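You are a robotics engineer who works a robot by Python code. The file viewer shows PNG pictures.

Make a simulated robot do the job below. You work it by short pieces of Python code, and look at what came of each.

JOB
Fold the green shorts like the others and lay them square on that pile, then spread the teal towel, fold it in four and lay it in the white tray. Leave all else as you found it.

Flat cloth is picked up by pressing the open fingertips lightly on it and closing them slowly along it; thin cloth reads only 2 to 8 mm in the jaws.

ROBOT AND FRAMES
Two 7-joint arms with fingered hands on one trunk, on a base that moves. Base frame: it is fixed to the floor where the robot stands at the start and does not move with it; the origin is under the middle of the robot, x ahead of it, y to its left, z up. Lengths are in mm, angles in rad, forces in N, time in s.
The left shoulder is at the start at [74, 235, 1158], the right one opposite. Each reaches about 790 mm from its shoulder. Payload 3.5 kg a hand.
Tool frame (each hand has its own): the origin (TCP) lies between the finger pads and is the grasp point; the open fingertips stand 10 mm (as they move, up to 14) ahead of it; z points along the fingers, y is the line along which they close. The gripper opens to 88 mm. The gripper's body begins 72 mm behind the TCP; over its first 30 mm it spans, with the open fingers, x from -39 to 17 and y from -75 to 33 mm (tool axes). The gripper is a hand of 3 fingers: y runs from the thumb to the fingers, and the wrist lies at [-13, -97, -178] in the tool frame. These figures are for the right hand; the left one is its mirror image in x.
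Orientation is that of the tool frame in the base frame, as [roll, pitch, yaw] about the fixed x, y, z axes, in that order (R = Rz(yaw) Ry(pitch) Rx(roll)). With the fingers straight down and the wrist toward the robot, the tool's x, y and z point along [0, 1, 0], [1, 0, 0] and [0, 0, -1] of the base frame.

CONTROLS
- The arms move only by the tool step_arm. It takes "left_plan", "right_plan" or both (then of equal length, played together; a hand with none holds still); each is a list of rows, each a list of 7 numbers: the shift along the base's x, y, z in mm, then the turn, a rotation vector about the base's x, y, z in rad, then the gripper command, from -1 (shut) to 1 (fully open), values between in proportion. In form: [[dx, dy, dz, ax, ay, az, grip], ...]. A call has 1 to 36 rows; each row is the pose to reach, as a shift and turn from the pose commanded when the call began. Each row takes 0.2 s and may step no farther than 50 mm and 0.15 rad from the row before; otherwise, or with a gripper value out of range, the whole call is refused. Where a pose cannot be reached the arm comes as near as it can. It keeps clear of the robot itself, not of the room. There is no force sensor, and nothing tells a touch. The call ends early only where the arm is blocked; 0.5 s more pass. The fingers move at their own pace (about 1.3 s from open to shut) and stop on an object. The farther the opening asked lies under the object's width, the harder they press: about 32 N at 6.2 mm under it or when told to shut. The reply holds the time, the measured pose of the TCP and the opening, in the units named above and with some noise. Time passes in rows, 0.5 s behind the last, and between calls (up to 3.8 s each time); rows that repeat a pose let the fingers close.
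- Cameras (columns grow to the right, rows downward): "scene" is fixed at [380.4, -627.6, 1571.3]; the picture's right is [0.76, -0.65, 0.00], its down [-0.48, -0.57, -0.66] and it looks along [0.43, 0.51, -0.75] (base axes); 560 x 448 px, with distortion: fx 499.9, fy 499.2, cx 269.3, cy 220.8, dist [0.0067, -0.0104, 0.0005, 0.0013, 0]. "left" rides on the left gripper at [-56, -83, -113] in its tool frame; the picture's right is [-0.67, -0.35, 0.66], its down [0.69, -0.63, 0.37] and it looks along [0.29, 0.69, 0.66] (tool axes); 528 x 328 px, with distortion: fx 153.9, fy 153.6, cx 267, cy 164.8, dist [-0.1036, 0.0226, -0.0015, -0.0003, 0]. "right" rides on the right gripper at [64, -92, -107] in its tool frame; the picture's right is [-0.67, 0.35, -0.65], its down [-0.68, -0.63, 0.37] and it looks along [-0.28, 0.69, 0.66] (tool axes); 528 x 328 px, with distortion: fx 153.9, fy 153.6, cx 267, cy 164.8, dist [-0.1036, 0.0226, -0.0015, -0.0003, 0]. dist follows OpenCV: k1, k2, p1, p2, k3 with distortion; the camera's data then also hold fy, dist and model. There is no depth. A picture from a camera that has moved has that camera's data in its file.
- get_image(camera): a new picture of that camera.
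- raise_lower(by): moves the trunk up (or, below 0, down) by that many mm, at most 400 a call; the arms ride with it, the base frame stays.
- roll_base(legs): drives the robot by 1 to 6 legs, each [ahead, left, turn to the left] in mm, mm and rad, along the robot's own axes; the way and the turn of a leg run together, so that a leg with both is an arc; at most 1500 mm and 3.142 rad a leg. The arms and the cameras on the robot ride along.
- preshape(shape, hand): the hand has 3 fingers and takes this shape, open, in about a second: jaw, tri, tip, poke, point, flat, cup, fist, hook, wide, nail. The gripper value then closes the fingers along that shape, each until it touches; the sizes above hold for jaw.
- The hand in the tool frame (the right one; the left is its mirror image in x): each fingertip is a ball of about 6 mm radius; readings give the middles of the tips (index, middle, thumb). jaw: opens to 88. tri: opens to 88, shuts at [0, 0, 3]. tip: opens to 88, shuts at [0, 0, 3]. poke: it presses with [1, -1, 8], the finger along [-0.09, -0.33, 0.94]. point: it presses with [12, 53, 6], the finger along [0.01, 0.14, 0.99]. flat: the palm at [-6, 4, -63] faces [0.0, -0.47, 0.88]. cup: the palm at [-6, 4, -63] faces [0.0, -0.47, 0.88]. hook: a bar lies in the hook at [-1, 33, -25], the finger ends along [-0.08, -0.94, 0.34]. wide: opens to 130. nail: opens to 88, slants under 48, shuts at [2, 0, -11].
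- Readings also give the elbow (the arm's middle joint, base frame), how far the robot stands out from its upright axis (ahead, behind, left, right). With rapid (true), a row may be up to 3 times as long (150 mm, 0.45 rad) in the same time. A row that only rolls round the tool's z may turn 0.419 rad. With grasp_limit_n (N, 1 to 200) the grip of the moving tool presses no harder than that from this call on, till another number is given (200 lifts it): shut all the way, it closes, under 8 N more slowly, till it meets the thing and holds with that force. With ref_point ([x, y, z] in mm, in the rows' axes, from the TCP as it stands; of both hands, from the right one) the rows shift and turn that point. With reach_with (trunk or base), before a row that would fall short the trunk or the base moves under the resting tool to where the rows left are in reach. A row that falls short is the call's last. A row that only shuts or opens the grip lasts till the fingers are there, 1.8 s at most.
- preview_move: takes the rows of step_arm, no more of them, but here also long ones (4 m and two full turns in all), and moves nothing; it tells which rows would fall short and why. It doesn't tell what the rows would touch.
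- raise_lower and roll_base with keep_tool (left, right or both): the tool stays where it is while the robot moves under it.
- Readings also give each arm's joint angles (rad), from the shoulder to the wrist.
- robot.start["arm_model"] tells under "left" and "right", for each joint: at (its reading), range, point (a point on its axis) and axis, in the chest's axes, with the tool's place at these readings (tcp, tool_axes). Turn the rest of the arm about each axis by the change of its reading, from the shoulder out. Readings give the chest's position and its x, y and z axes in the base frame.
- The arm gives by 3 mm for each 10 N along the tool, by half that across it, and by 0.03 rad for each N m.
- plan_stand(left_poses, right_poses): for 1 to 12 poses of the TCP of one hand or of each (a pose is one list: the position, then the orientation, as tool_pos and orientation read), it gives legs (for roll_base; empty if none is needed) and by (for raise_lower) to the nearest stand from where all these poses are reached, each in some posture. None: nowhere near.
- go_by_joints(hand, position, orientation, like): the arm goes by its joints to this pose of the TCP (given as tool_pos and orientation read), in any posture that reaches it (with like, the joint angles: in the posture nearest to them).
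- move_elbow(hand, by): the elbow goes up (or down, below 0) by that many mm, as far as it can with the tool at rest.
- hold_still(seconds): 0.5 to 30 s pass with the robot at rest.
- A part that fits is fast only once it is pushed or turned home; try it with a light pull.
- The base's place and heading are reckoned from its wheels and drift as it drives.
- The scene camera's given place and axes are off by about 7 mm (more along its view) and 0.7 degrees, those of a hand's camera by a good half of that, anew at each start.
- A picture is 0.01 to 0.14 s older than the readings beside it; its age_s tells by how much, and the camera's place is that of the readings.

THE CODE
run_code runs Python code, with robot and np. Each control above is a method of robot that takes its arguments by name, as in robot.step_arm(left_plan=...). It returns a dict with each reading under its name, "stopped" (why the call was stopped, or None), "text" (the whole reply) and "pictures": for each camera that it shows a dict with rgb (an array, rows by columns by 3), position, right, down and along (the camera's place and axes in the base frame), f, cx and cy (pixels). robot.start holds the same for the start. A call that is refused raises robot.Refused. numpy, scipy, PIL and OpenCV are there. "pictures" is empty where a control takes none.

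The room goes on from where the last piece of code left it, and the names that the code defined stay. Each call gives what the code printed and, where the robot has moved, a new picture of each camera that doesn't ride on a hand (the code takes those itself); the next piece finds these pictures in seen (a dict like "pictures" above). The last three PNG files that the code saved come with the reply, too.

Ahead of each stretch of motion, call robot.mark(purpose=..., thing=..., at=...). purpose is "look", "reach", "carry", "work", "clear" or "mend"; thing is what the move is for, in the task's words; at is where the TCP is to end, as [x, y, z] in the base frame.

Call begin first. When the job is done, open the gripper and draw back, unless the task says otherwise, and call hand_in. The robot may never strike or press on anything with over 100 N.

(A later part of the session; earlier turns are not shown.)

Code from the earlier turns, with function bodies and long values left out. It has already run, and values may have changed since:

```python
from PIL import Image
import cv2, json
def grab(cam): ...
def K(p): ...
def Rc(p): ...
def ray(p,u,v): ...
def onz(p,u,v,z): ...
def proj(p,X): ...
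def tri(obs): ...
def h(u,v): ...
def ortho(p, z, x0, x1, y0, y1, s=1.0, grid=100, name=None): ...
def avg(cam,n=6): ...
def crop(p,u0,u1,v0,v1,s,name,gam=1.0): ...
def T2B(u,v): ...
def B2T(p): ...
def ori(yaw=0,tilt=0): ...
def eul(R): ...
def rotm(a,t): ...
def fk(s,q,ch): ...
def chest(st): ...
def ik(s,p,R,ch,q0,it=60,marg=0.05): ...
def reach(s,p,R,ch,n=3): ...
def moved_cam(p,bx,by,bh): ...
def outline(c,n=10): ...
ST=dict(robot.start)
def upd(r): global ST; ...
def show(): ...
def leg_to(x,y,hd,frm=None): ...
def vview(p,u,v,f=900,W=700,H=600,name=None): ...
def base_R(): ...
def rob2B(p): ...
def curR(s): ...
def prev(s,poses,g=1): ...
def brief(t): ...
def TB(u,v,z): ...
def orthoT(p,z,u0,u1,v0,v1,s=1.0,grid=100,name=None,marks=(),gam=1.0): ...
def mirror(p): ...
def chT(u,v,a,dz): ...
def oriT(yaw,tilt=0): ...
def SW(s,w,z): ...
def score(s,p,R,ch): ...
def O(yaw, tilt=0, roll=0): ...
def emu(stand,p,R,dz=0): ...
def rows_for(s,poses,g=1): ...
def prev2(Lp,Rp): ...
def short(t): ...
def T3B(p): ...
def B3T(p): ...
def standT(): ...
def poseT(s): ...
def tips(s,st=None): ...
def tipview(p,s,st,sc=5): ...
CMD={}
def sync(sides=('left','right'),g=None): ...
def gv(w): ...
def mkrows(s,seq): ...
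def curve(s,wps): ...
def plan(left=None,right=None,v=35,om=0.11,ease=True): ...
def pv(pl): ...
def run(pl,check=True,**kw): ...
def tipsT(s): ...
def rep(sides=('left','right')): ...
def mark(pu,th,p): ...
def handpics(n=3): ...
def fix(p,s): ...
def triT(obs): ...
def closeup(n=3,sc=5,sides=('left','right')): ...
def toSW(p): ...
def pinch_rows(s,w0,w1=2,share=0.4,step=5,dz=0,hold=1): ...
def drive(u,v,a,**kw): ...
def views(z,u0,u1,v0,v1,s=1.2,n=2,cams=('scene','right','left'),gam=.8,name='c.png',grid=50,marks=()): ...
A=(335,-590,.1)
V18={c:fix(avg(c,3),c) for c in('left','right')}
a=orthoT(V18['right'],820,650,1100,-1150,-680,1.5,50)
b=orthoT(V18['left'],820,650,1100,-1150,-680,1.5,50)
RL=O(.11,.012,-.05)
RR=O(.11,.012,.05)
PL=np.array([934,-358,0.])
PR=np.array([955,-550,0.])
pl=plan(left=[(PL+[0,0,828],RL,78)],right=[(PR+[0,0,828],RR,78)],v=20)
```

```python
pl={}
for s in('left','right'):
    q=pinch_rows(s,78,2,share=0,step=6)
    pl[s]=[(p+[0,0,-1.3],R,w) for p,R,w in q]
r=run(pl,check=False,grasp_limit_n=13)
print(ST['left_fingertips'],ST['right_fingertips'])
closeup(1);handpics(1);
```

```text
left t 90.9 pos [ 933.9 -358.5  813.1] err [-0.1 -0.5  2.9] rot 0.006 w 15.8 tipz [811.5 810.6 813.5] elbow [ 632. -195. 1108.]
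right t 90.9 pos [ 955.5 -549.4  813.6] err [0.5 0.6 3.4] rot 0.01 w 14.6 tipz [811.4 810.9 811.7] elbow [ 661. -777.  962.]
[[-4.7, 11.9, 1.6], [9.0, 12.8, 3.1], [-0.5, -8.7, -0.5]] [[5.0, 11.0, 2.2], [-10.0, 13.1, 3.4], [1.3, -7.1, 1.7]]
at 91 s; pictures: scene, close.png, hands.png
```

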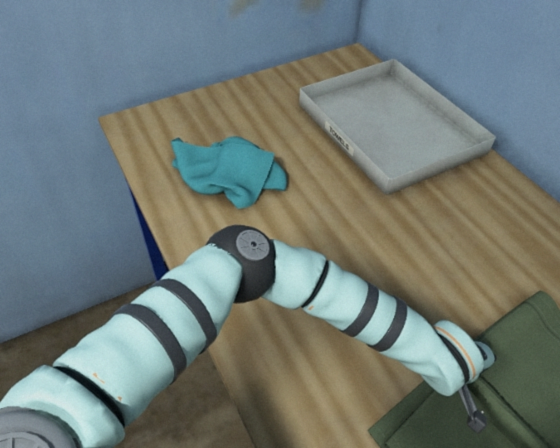

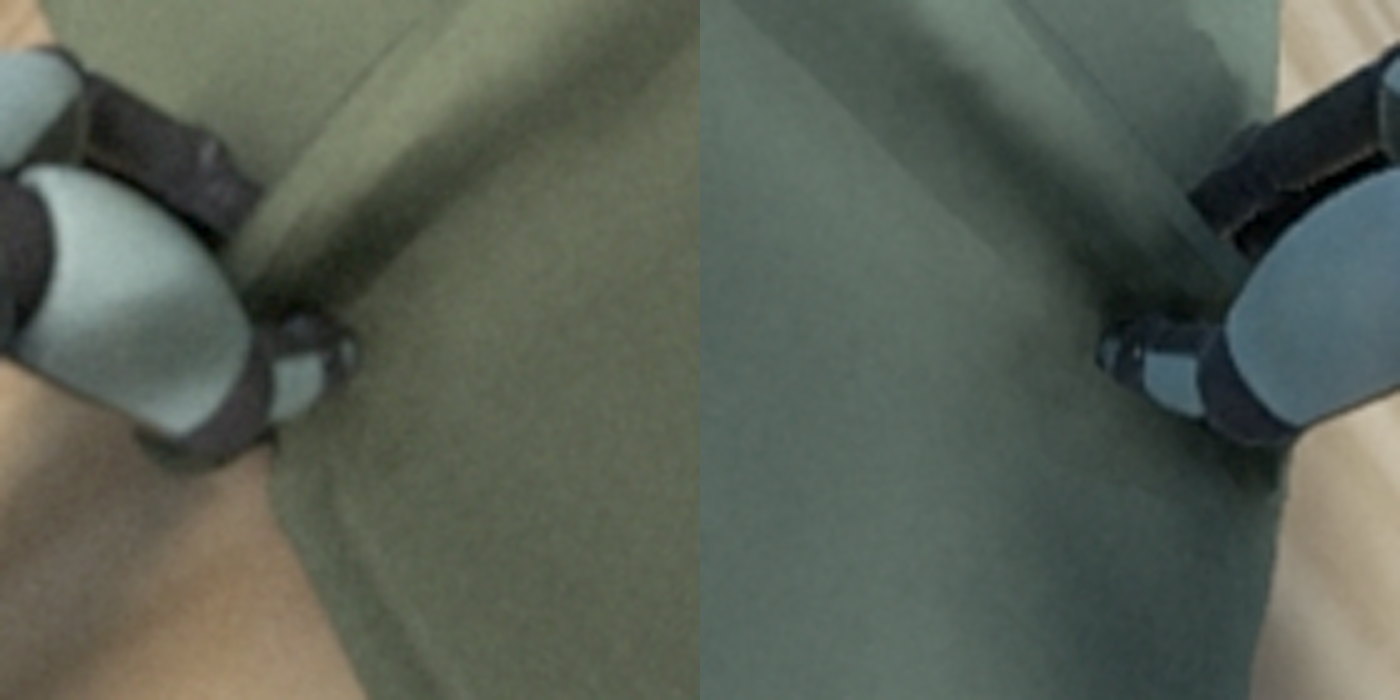

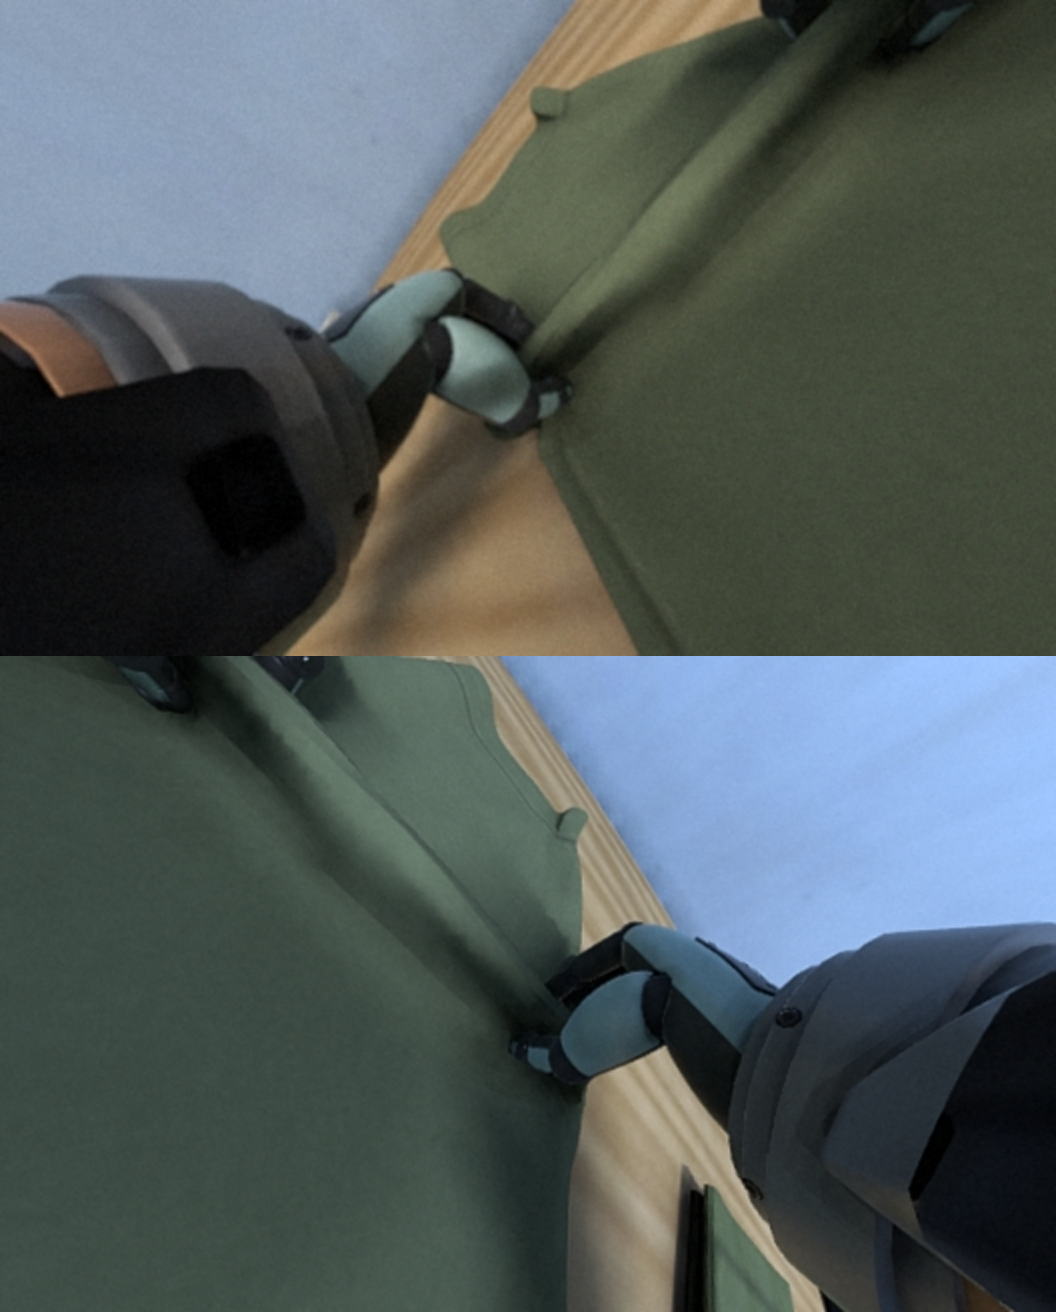

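```python
mark('carry','green shorts',[975,-575,1105])
pl=plan(left=[(PL+[0,0,840],RL,2),(PL+[2,-3,950],O(.1,.03,-.03),2),(PL+[25,-25,1105],O(.07,.1,0),2)],right=[(PR+[0,0,840],RR,2),(PR+[0,-3,950],O(.1,.03,.03),2),(PR+[17,-26,1105],O(.07,.1,0),2)],v=24)
r=run(pl)
print(ST['left_fingertips'],ST['right_fingertips'])
L20,R20=handpics(1);
```

```text
left t 94.4 pos [ 959.6 -382.7 1105.7] err [0.6 0.3 0.7] rot 0.005 w 11.0 tipz [1103.7 1105.4 1104.5] elbow [ 620. -194. 1251.]
right t 94.4 pos [ 972.8 -575.4 1105. ] err [0.8 0.6 0. ] rot 0.006 w 10.7 tipz [1102.4 1103.4 1102.6] elbow [ 718. -758. 1080.]
[[-5.6, 11.4, 3.2], [9.2, 10.8, 1.4], [-1.1, -6.5, 0.5]] [[5.3, 10.6, 3.7], [-8.0, 10.8, 2.8], [1.3, -7.1, 1.7]]
at 96 s; pictures: scene, hands.png
```

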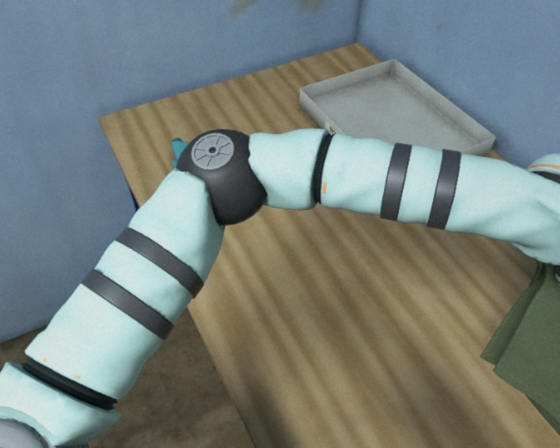

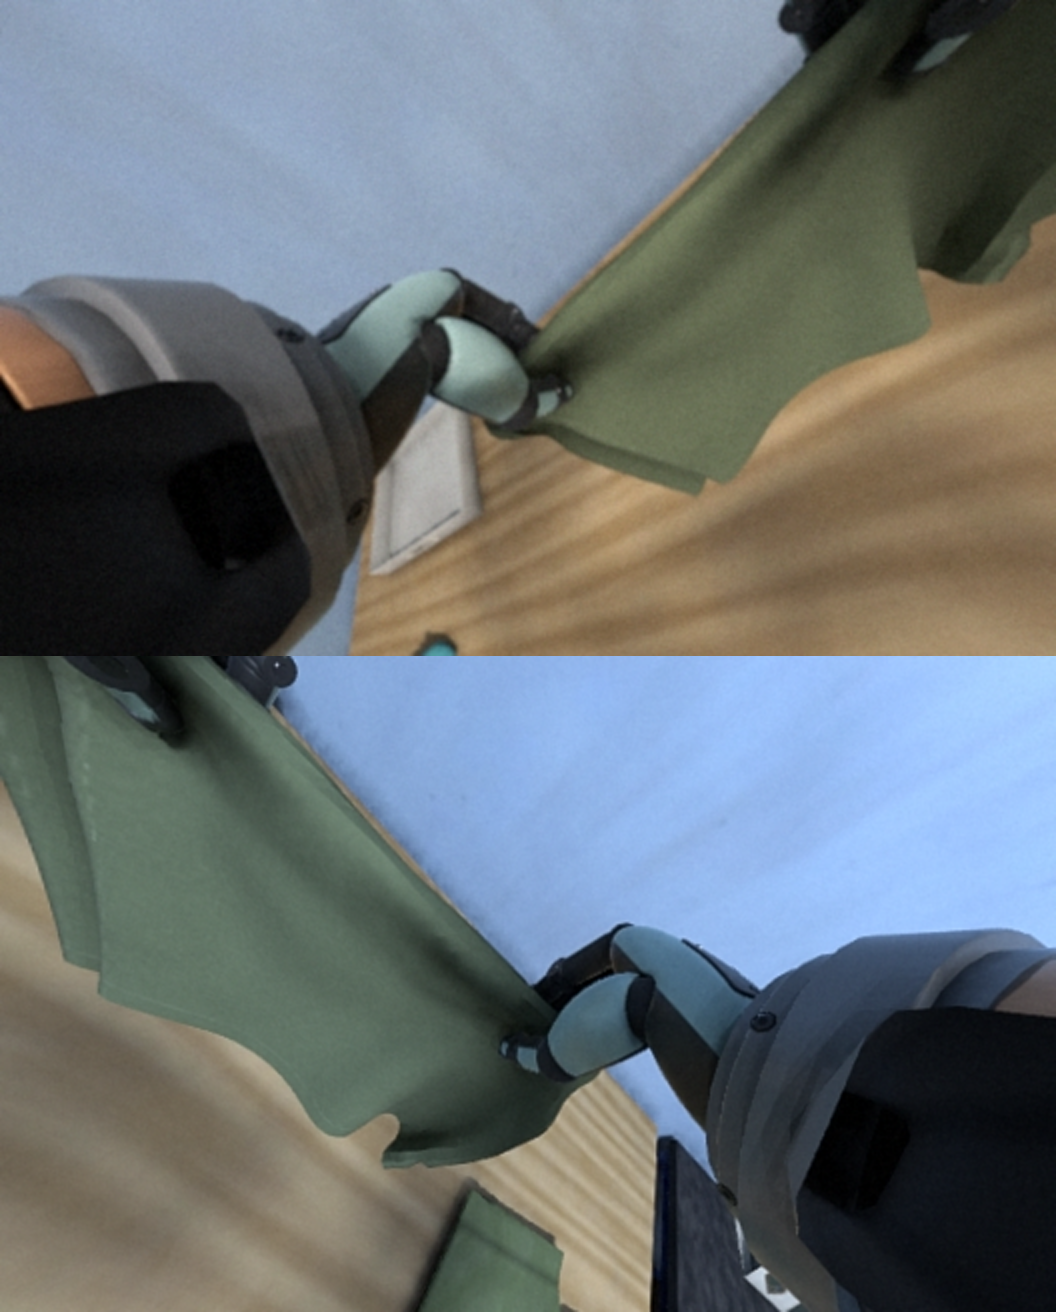

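```python
mark('carry','green shorts',[990,-950,1105])
r=drive(335,-895,.03)
print(CMD['left'][0],CMD['right'][0],ST['left_grip_width'],ST['right_grip_width'])
V21=views(820,640,1100,-1130,-680,1.7,n=2,cams=('right','left'))
```

```text
stand [ 3.42011e+02 -8.89144e+02  3.60000e-02] t 98.4
[ 987.20853039 -743.10733917 1104.9       ] [ 983.55602452 -936.73904938 1104.9       ] 11.0 10.6
at 100 s; pictures: scene, c.png, hands.png
```

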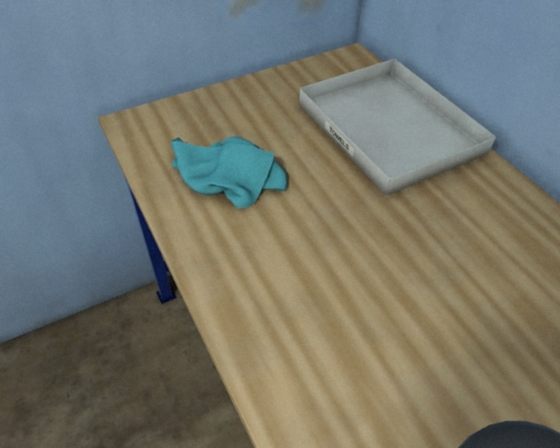

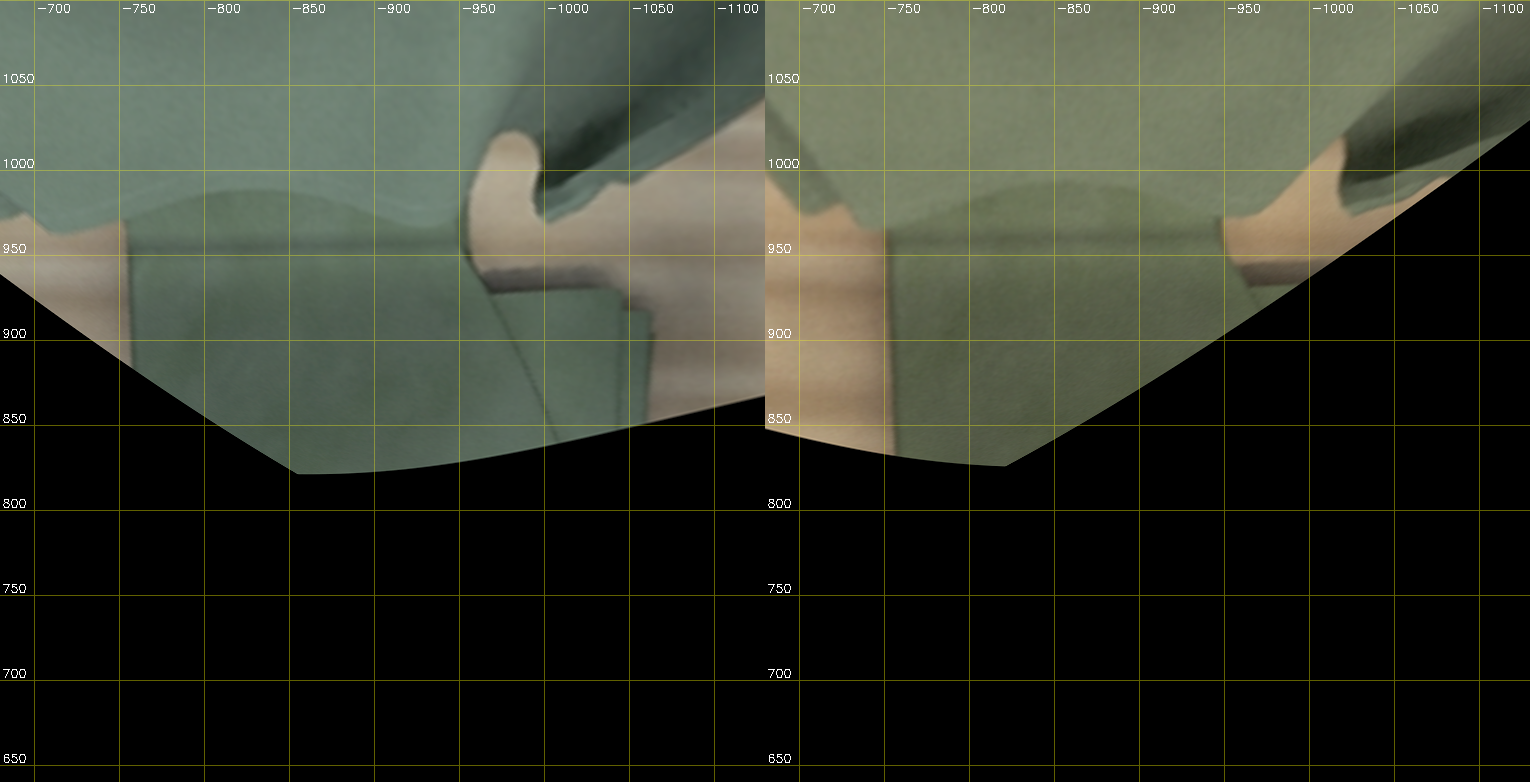

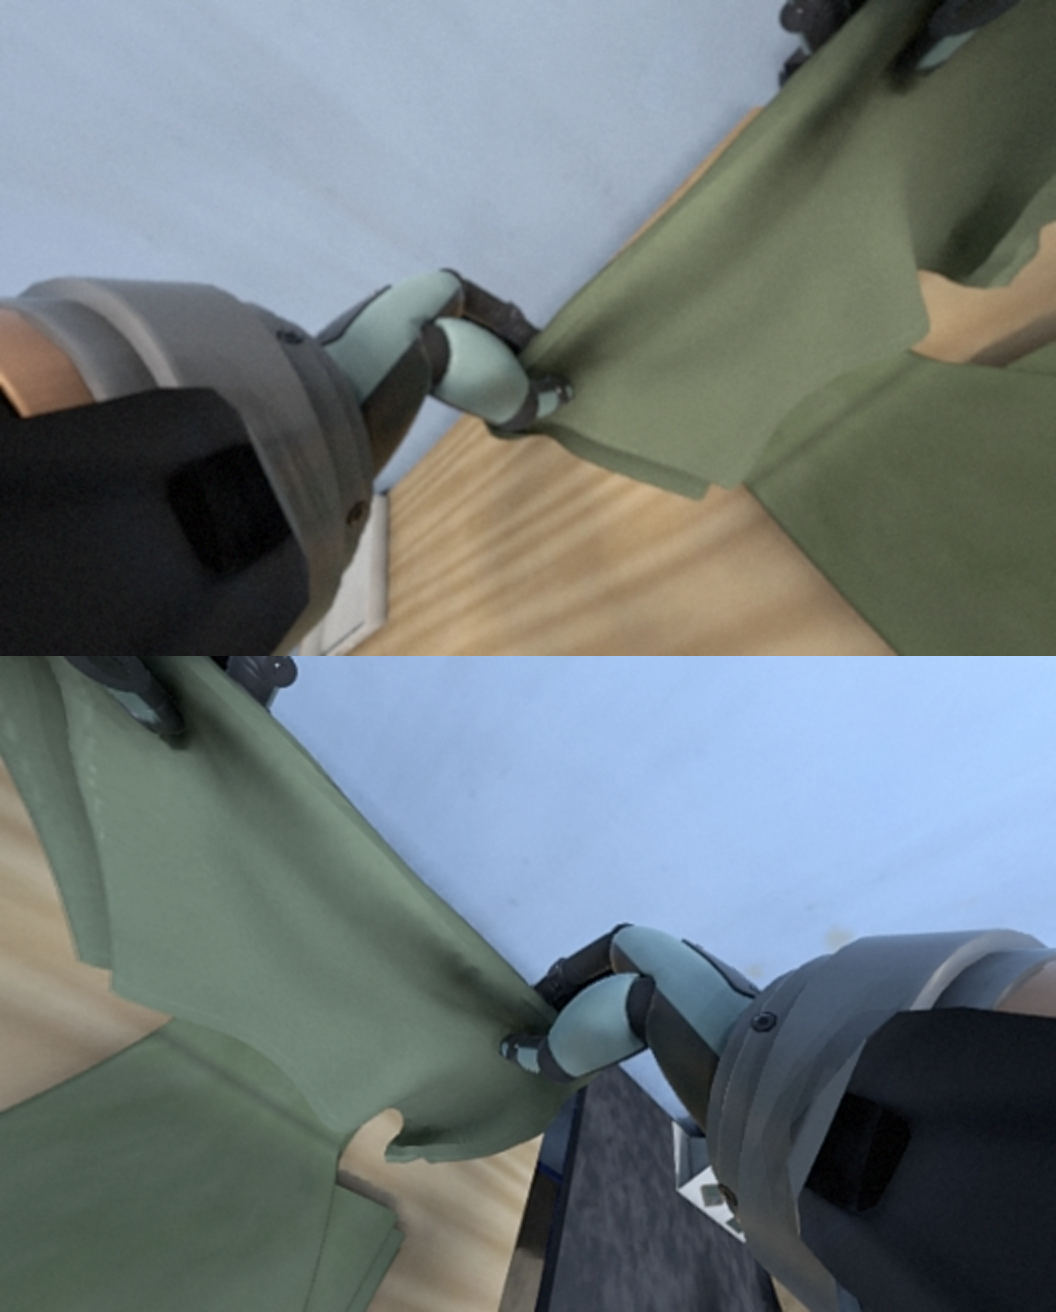

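```python
hd=.028
def pair(u,z,tilt,w=2,dv=0,sep=195):
    v=-797+(u-762)*hd+dv
    return (np.array([u,v,z]),O(hd,tilt,-.04),w),(np.array([u+sep*hd,v-sep,z]),O(hd,tilt,.1),w)
wp=[pair(1040,1092,.1),pair(1030,1060,.12),pair(1003,1030,.18),pair(965,992,.25),pair(900,950,.38),pair(835,902,.52),pair(795,864,.62),pair(775,848,.65)]
pl=plan(left=[w[0] for w in wp],right=[w[1] for w in wp],v=18)
print(len(pl['left']))
mark('carry','green shorts',wp[-1][1][0])
r=run(pl)
V22=views(826,640,1100,-1130,-680,1.7,n=2,cams=('right','left'))
```

```text
26
left t 106.0 pos [ 774.5 -800.2  849.4] err [-0.5 -3.6  1.4] rot 0.006 w 10.7 tipz [853.6 852.9 845. ] elbow [ 630. -524.  998.]
right t 106.0 pos [ 779.6 -994.8  848.7] err [-0.8 -3.1  0.7] rot 0.005 w 10.4 tipz [851.8 853.7 843.3] elbow [  500. -1264.   889.]
at 106 s; pictures: scene, c.png, hands.png
```

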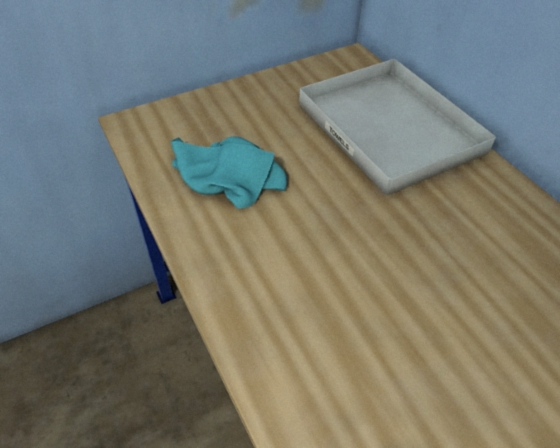

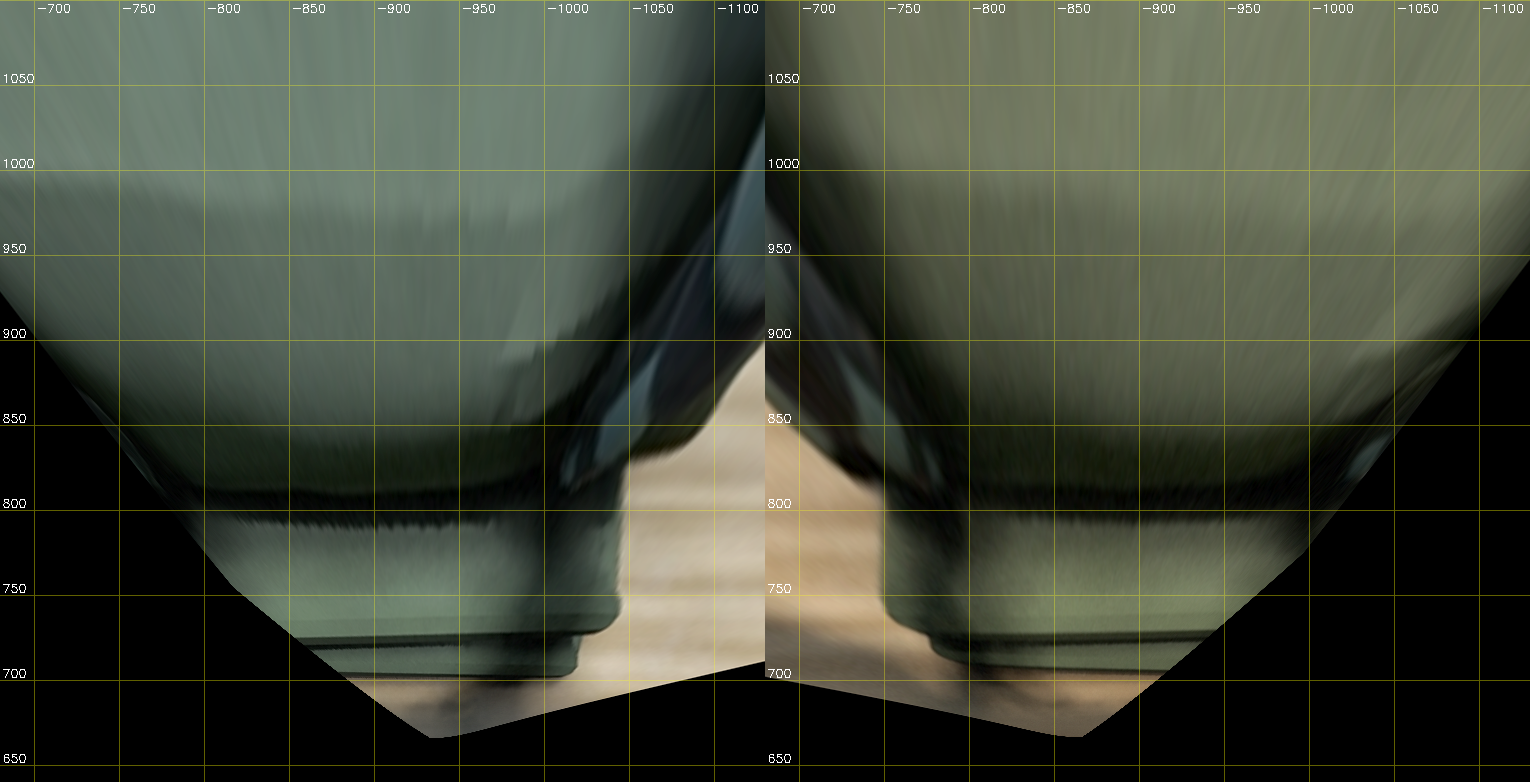

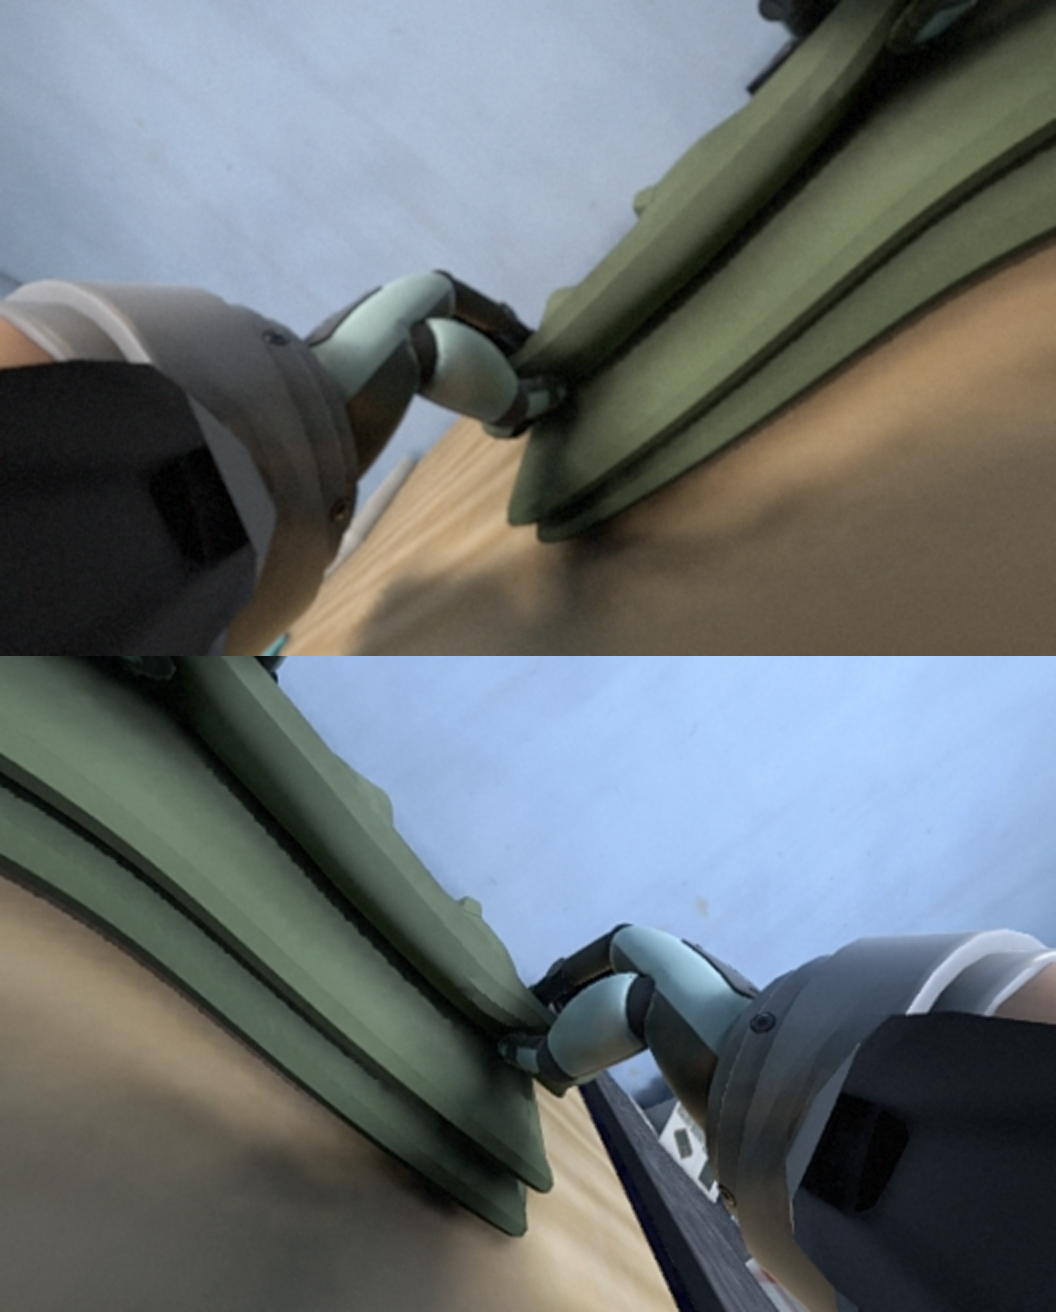

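```python
for s in CMD:CMD[s][0]=CMD[s][0]+[0,-3.3,0]
wp=[pair(763,846,.65,2,dv=1)]
pl=plan(left=[w[0] for w in wp],right=[w[1] for w in wp],v=8,ease=False)
for a in[pair(762,846,.63,16,1),pair(760,848,.6,32,1),pair(750,850,.58,40,1),pair(735,853,.55,44,1),pair(718,860,.5,48,1),pair(703,878,.42,54,1),pair(698,905,.32,60,1),pair(702,935,.22,64,1),pair(712,962,.14,66,1),pair(718,975,.1,66,1)]:
    pl['left'].append(a[0]);pl['right'].append(a[1])
mark('clear','green shorts',pl['right'][-1][0])
r=run(pl)
V23=views(832,640,1100,-1130,-680,1.7,n=4,cams=('right','left'))
```

```text
PREVIEW left hand would fall short: row 10, 11, 12 (row 10: the arm would meet the robot's body; short by 8.0 mm and 0.017 rad; another posture of the arm reaches the last pose; with reach_with the robot looks for a place from which the rows are in reach)
right hand would fall short: row 9, 10, 11, 12 (row 9: joint 4 at its end (1 is at the shoulder); short by 16.0 mm and 0.052 rad; the last pose is in reach with the trunk moved by 50.0 mm; with reach_with the robot looks for a place from which the rows are in reach)
at 106 s; pictures: scene, c.png, hands.png
```

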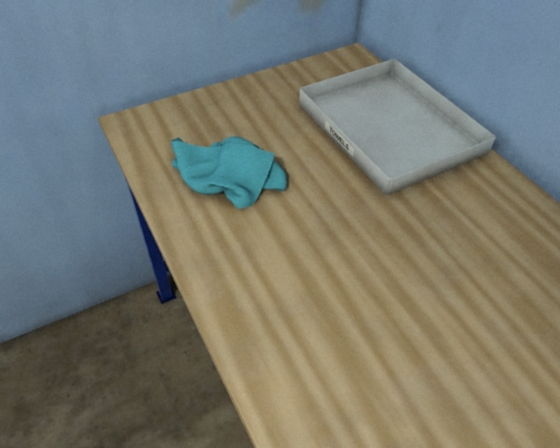

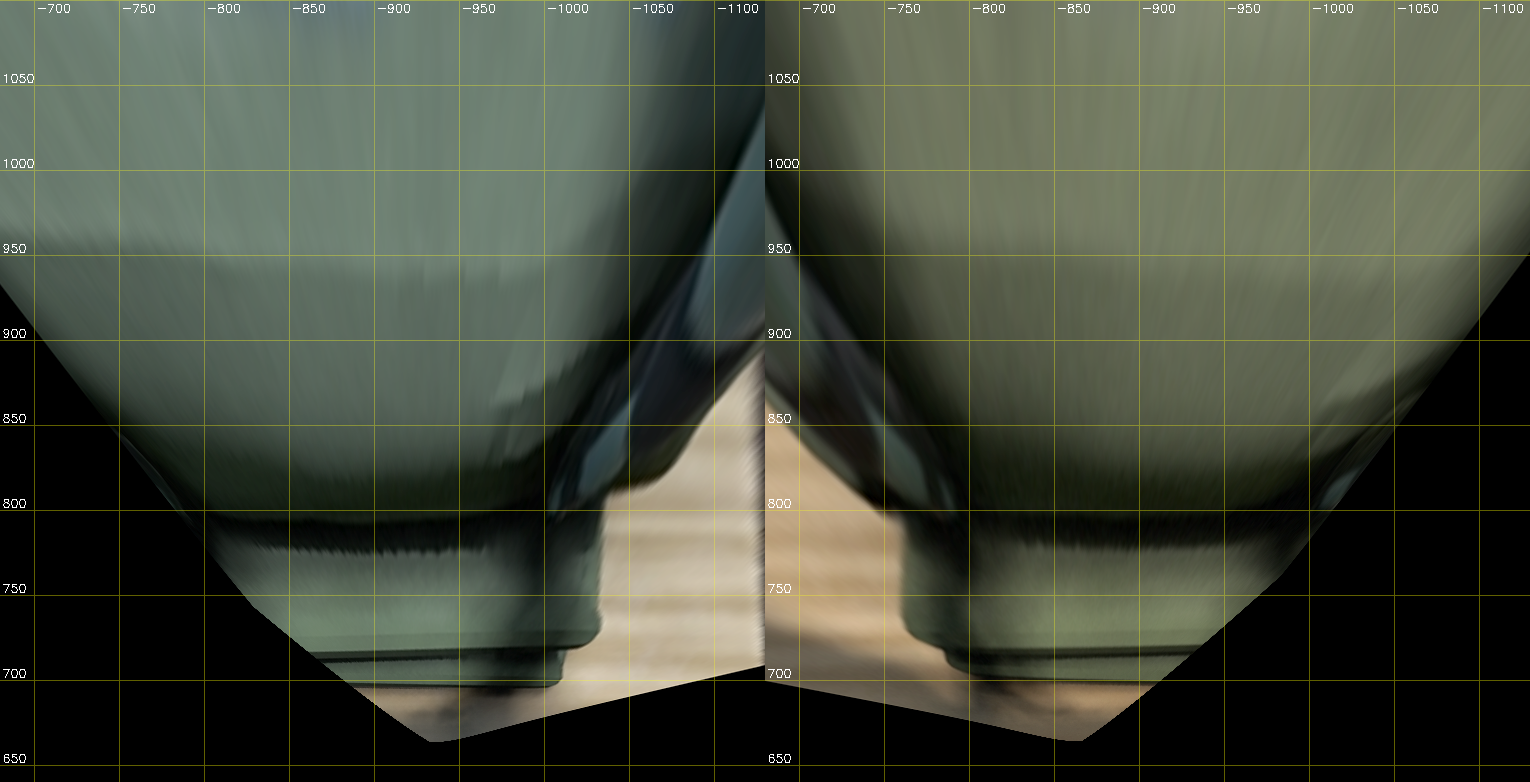

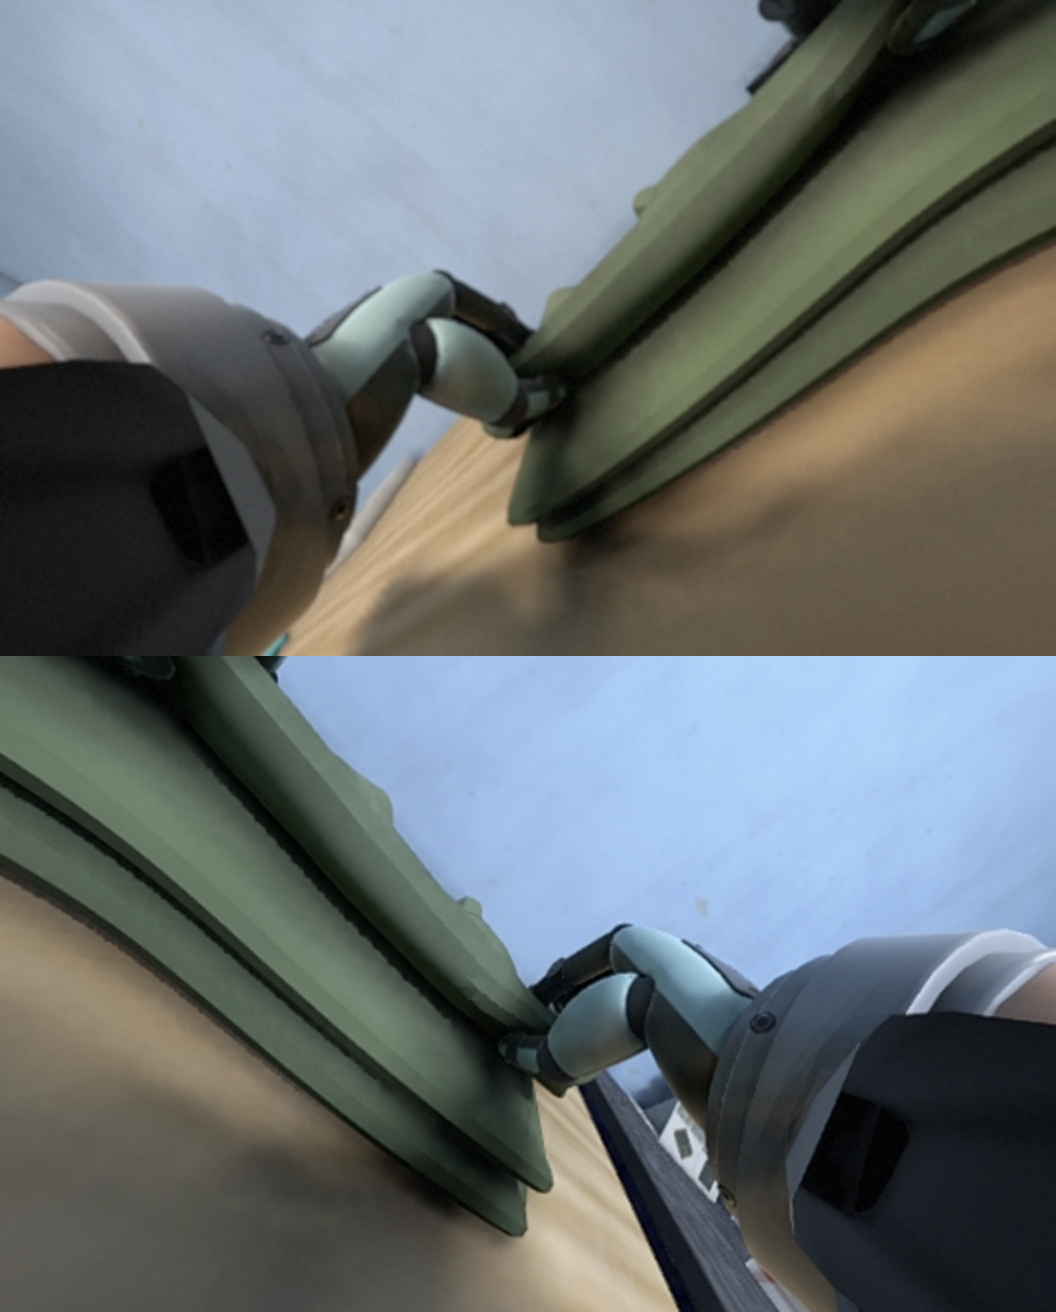

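```python
wp=[pair(763,846,.65,2,dv=1)]
pl=plan(left=[w[0] for w in wp],right=[w[1] for w in wp],v=8,ease=False)
for a in[pair(762,846,.63,16,1),pair(760,848,.6,32,1),pair(750,850,.57,40,1),pair(735,853,.52,44,1),pair(720,860,.44,48,1),pair(714,878,.34,54,1),pair(722,905,.24,60,8,209),pair(742,935,.15,64,20,233),pair(768,962,.08,66,32,257),pair(785,975,.05,66,38,269)]:
    pl['left'].append(a[0]);pl['right'].append(a[1])
mark('clear','green shorts',pl['right'][-1][0])
r=run(pl)
if r: V23=views(832,640,1100,-1130,-680,1.7,n=4,cams=('right','left'))
```

```text
PREVIEW right hand would fall short: row 12 (row 12: the arm would meet the robot's body; short by 5.0 mm and 0.0 rad; another posture of the arm reaches the last pose; with reach_with the robot looks for a place from which the rows are in reach)
at 106 s; pictures: scene
```

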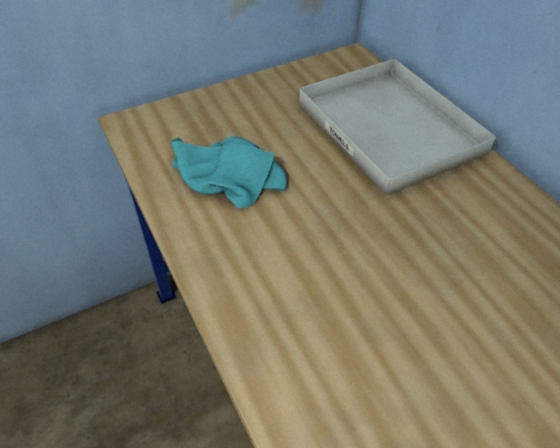

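```python
wp=[pair(763,846,.65,2,dv=1)]
pl=plan(left=[w[0] for w in wp],right=[w[1] for w in wp],v=8,ease=False)
for a in[pair(762,846,.63,16,1),pair(760,848,.6,32,1),pair(750,850,.57,40,1),pair(735,853,.52,44,1),pair(720,860,.44,48,1),pair(714,878,.34,54,1),pair(724,905,.24,60,8,209),pair(752,932,.15,64,20,233),pair(785,950,.08,66,32,257),pair(805,958,.05,66,38,269)]:
    pl['left'].append(a[0]);pl['right'].append(a[1])
mark('clear','green shorts',pl['right'][-1][0])
r=run(pl)
if r: V23=views(832,640,1100,-1130,-680,1.7,n=4,cams=('right','left'))
```

```text
left t 109.5 pos [ 804.3 -757.1  957.4] err [-0.7  0.7 -0.6] rot 0.004 w 65.1 tipz [956.4 957.1 953.9] elbow [ 627. -505. 1010.]
right t 109.5 pos [  812.5 -1025.8   957. ] err [ 0.  1. -1.] rot 0.006 w 66.7 tipz [954.1 956.1 951.7] elbow [  567. -1088.   887.]
at 110 s; pictures: scene, c.png, hands.png
```

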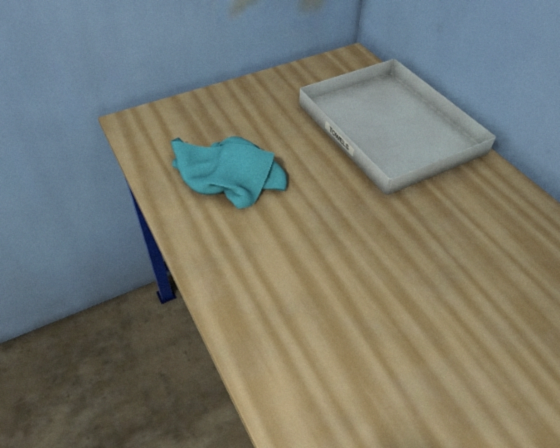

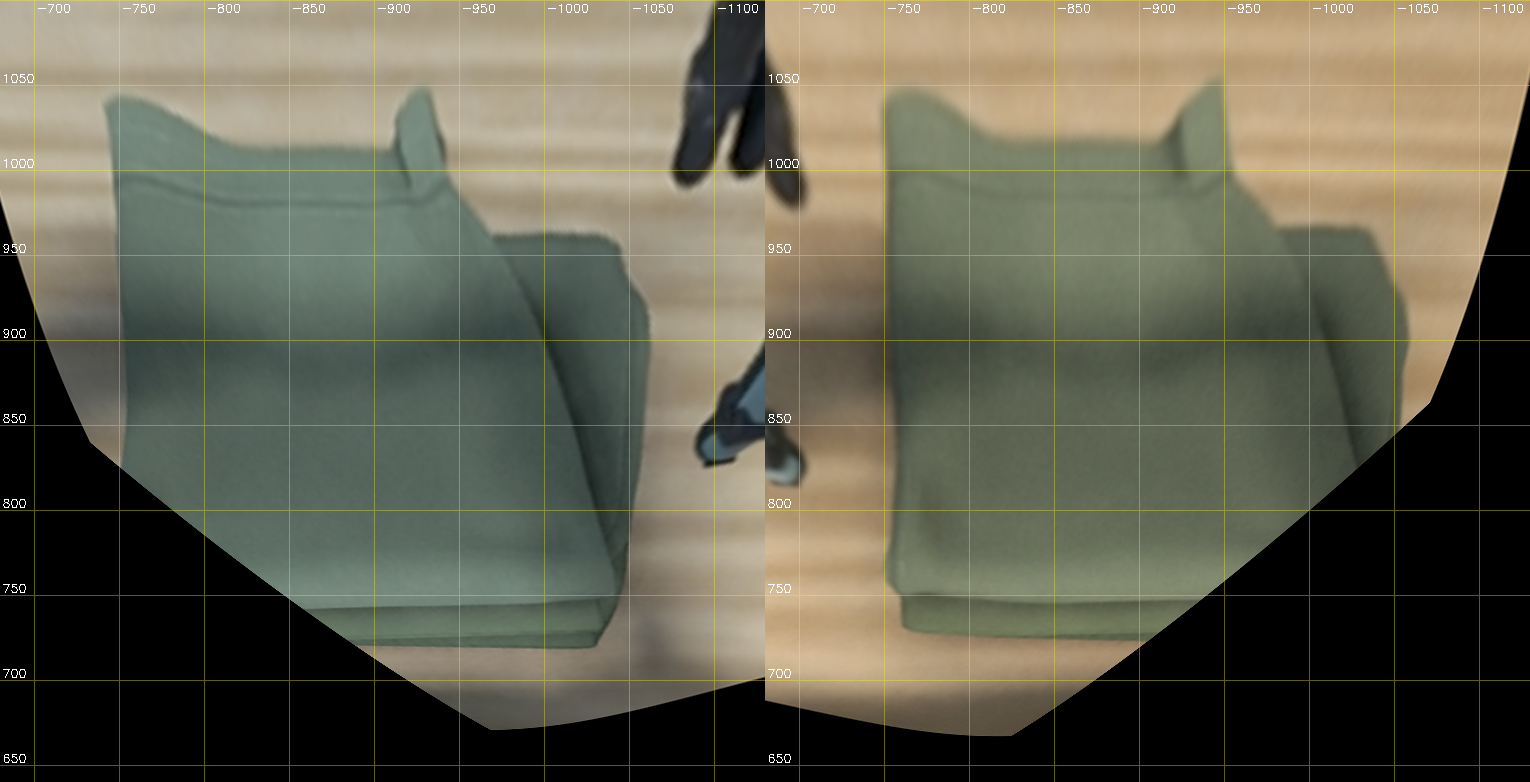

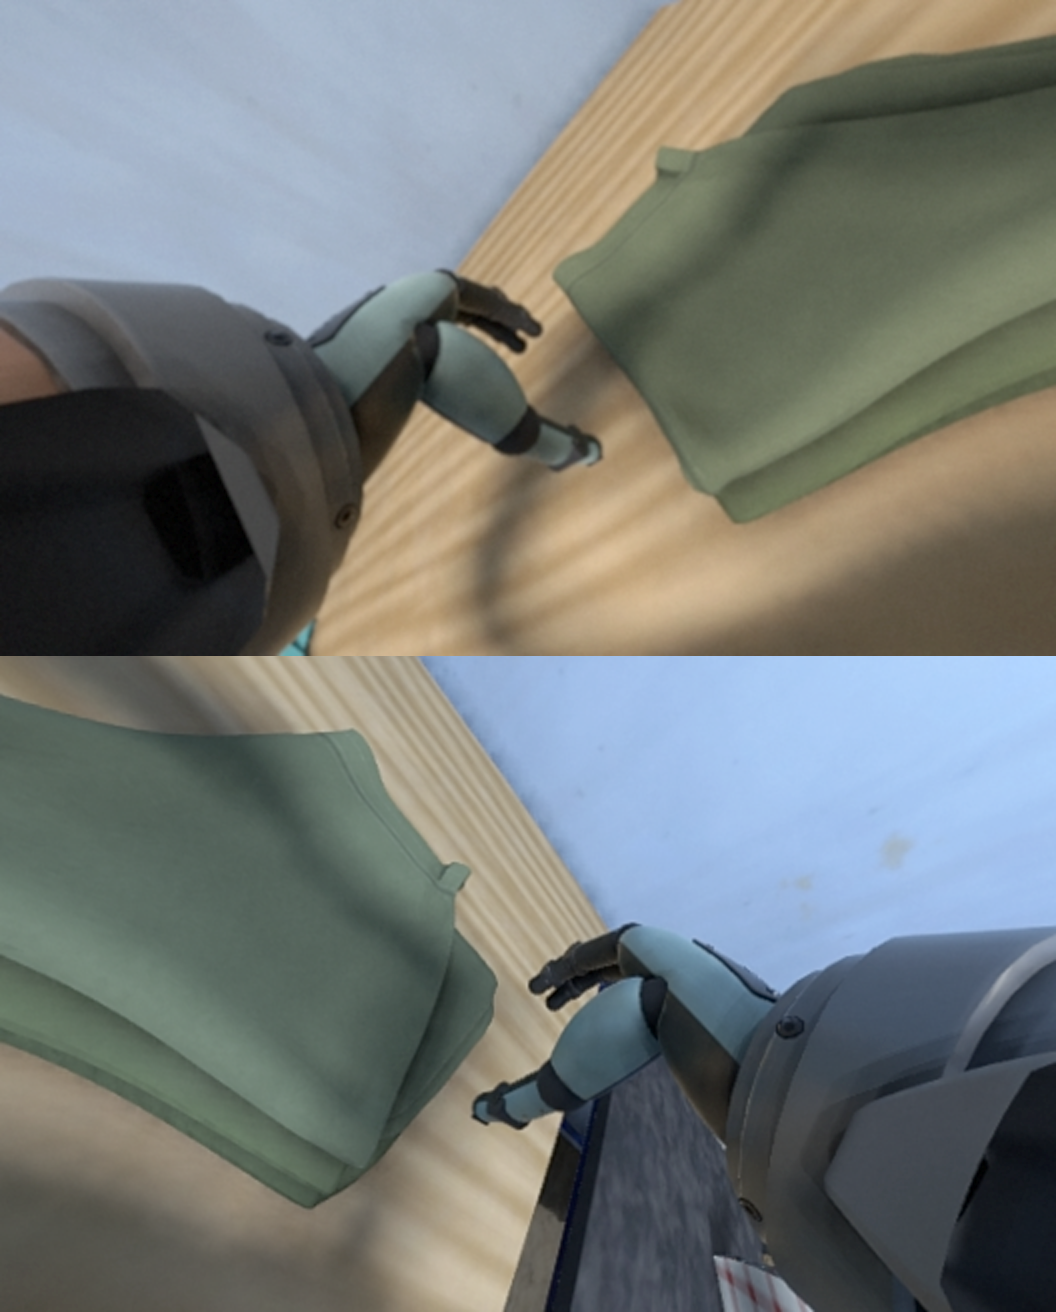

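```python
Lq,Rq=V23['left'],V23['right']
for n,(a,b) in {'waist left top':((553,274),(357,731-656)),'seam left':((572,297),(332,732-656)),'curl tip':((660,147),(470,873-656)),'seam right':((697,153),(455,893-656)),'hem corner':((787,88),(496,978-656))}.items():
    print(n,triT([(Lq,*h(*a)),(Rq,*h(*b))]))
ims=[cv2.resize(Lq['rgb'][50:110,310:380],None,fx=10,fy=10,interpolation=cv2.INTER_CUBIC),cv2.resize(Rq['rgb'][85:145,195:265],None,fx=10,fy=10,interpolation=cv2.INTER_CUBIC)]
Image.fromarray((255*(np.hstack(ims)/255.)**.7).astype(np.uint8)).save('b.png')
# old pile outline drawn over the present view
old=[(729,-763),(999,-754),(1000,-948),(958,-951),(929,-970),(931,-1043),(735,-1040)]
ims=[]
for p in(Rq,Lq):
    im=orthoT(p,835,680,1080,-1100,-700,1.8,0,gam=.8)
    cv2.polylines(im,[np.array([[(-700-v)*1.8,(1080-u)*1.8] for u,v in old],np.int32)],True,(255,0,0),1);ims.append(im)
Image.fromarray(np.hstack(ims)).save('c.png')
```

```text
waist left top (array([1023.5, -756.6,  844.5]), [0.3, 0.3])
seam left (array([ 986.2, -757.4,  838.9]), [7.7, 7.7])
curl tip (array([1021.1, -935.6,  850.8]), [2.7, 2.7])
seam right (array([ 977.2, -944. ,  848.3]), [0.2, 0.2])
hem corner (array([  975.3, -1043.6,   820.3]), [2.6, 2.6])
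at 110 s; pictures: b.png, c.png
```

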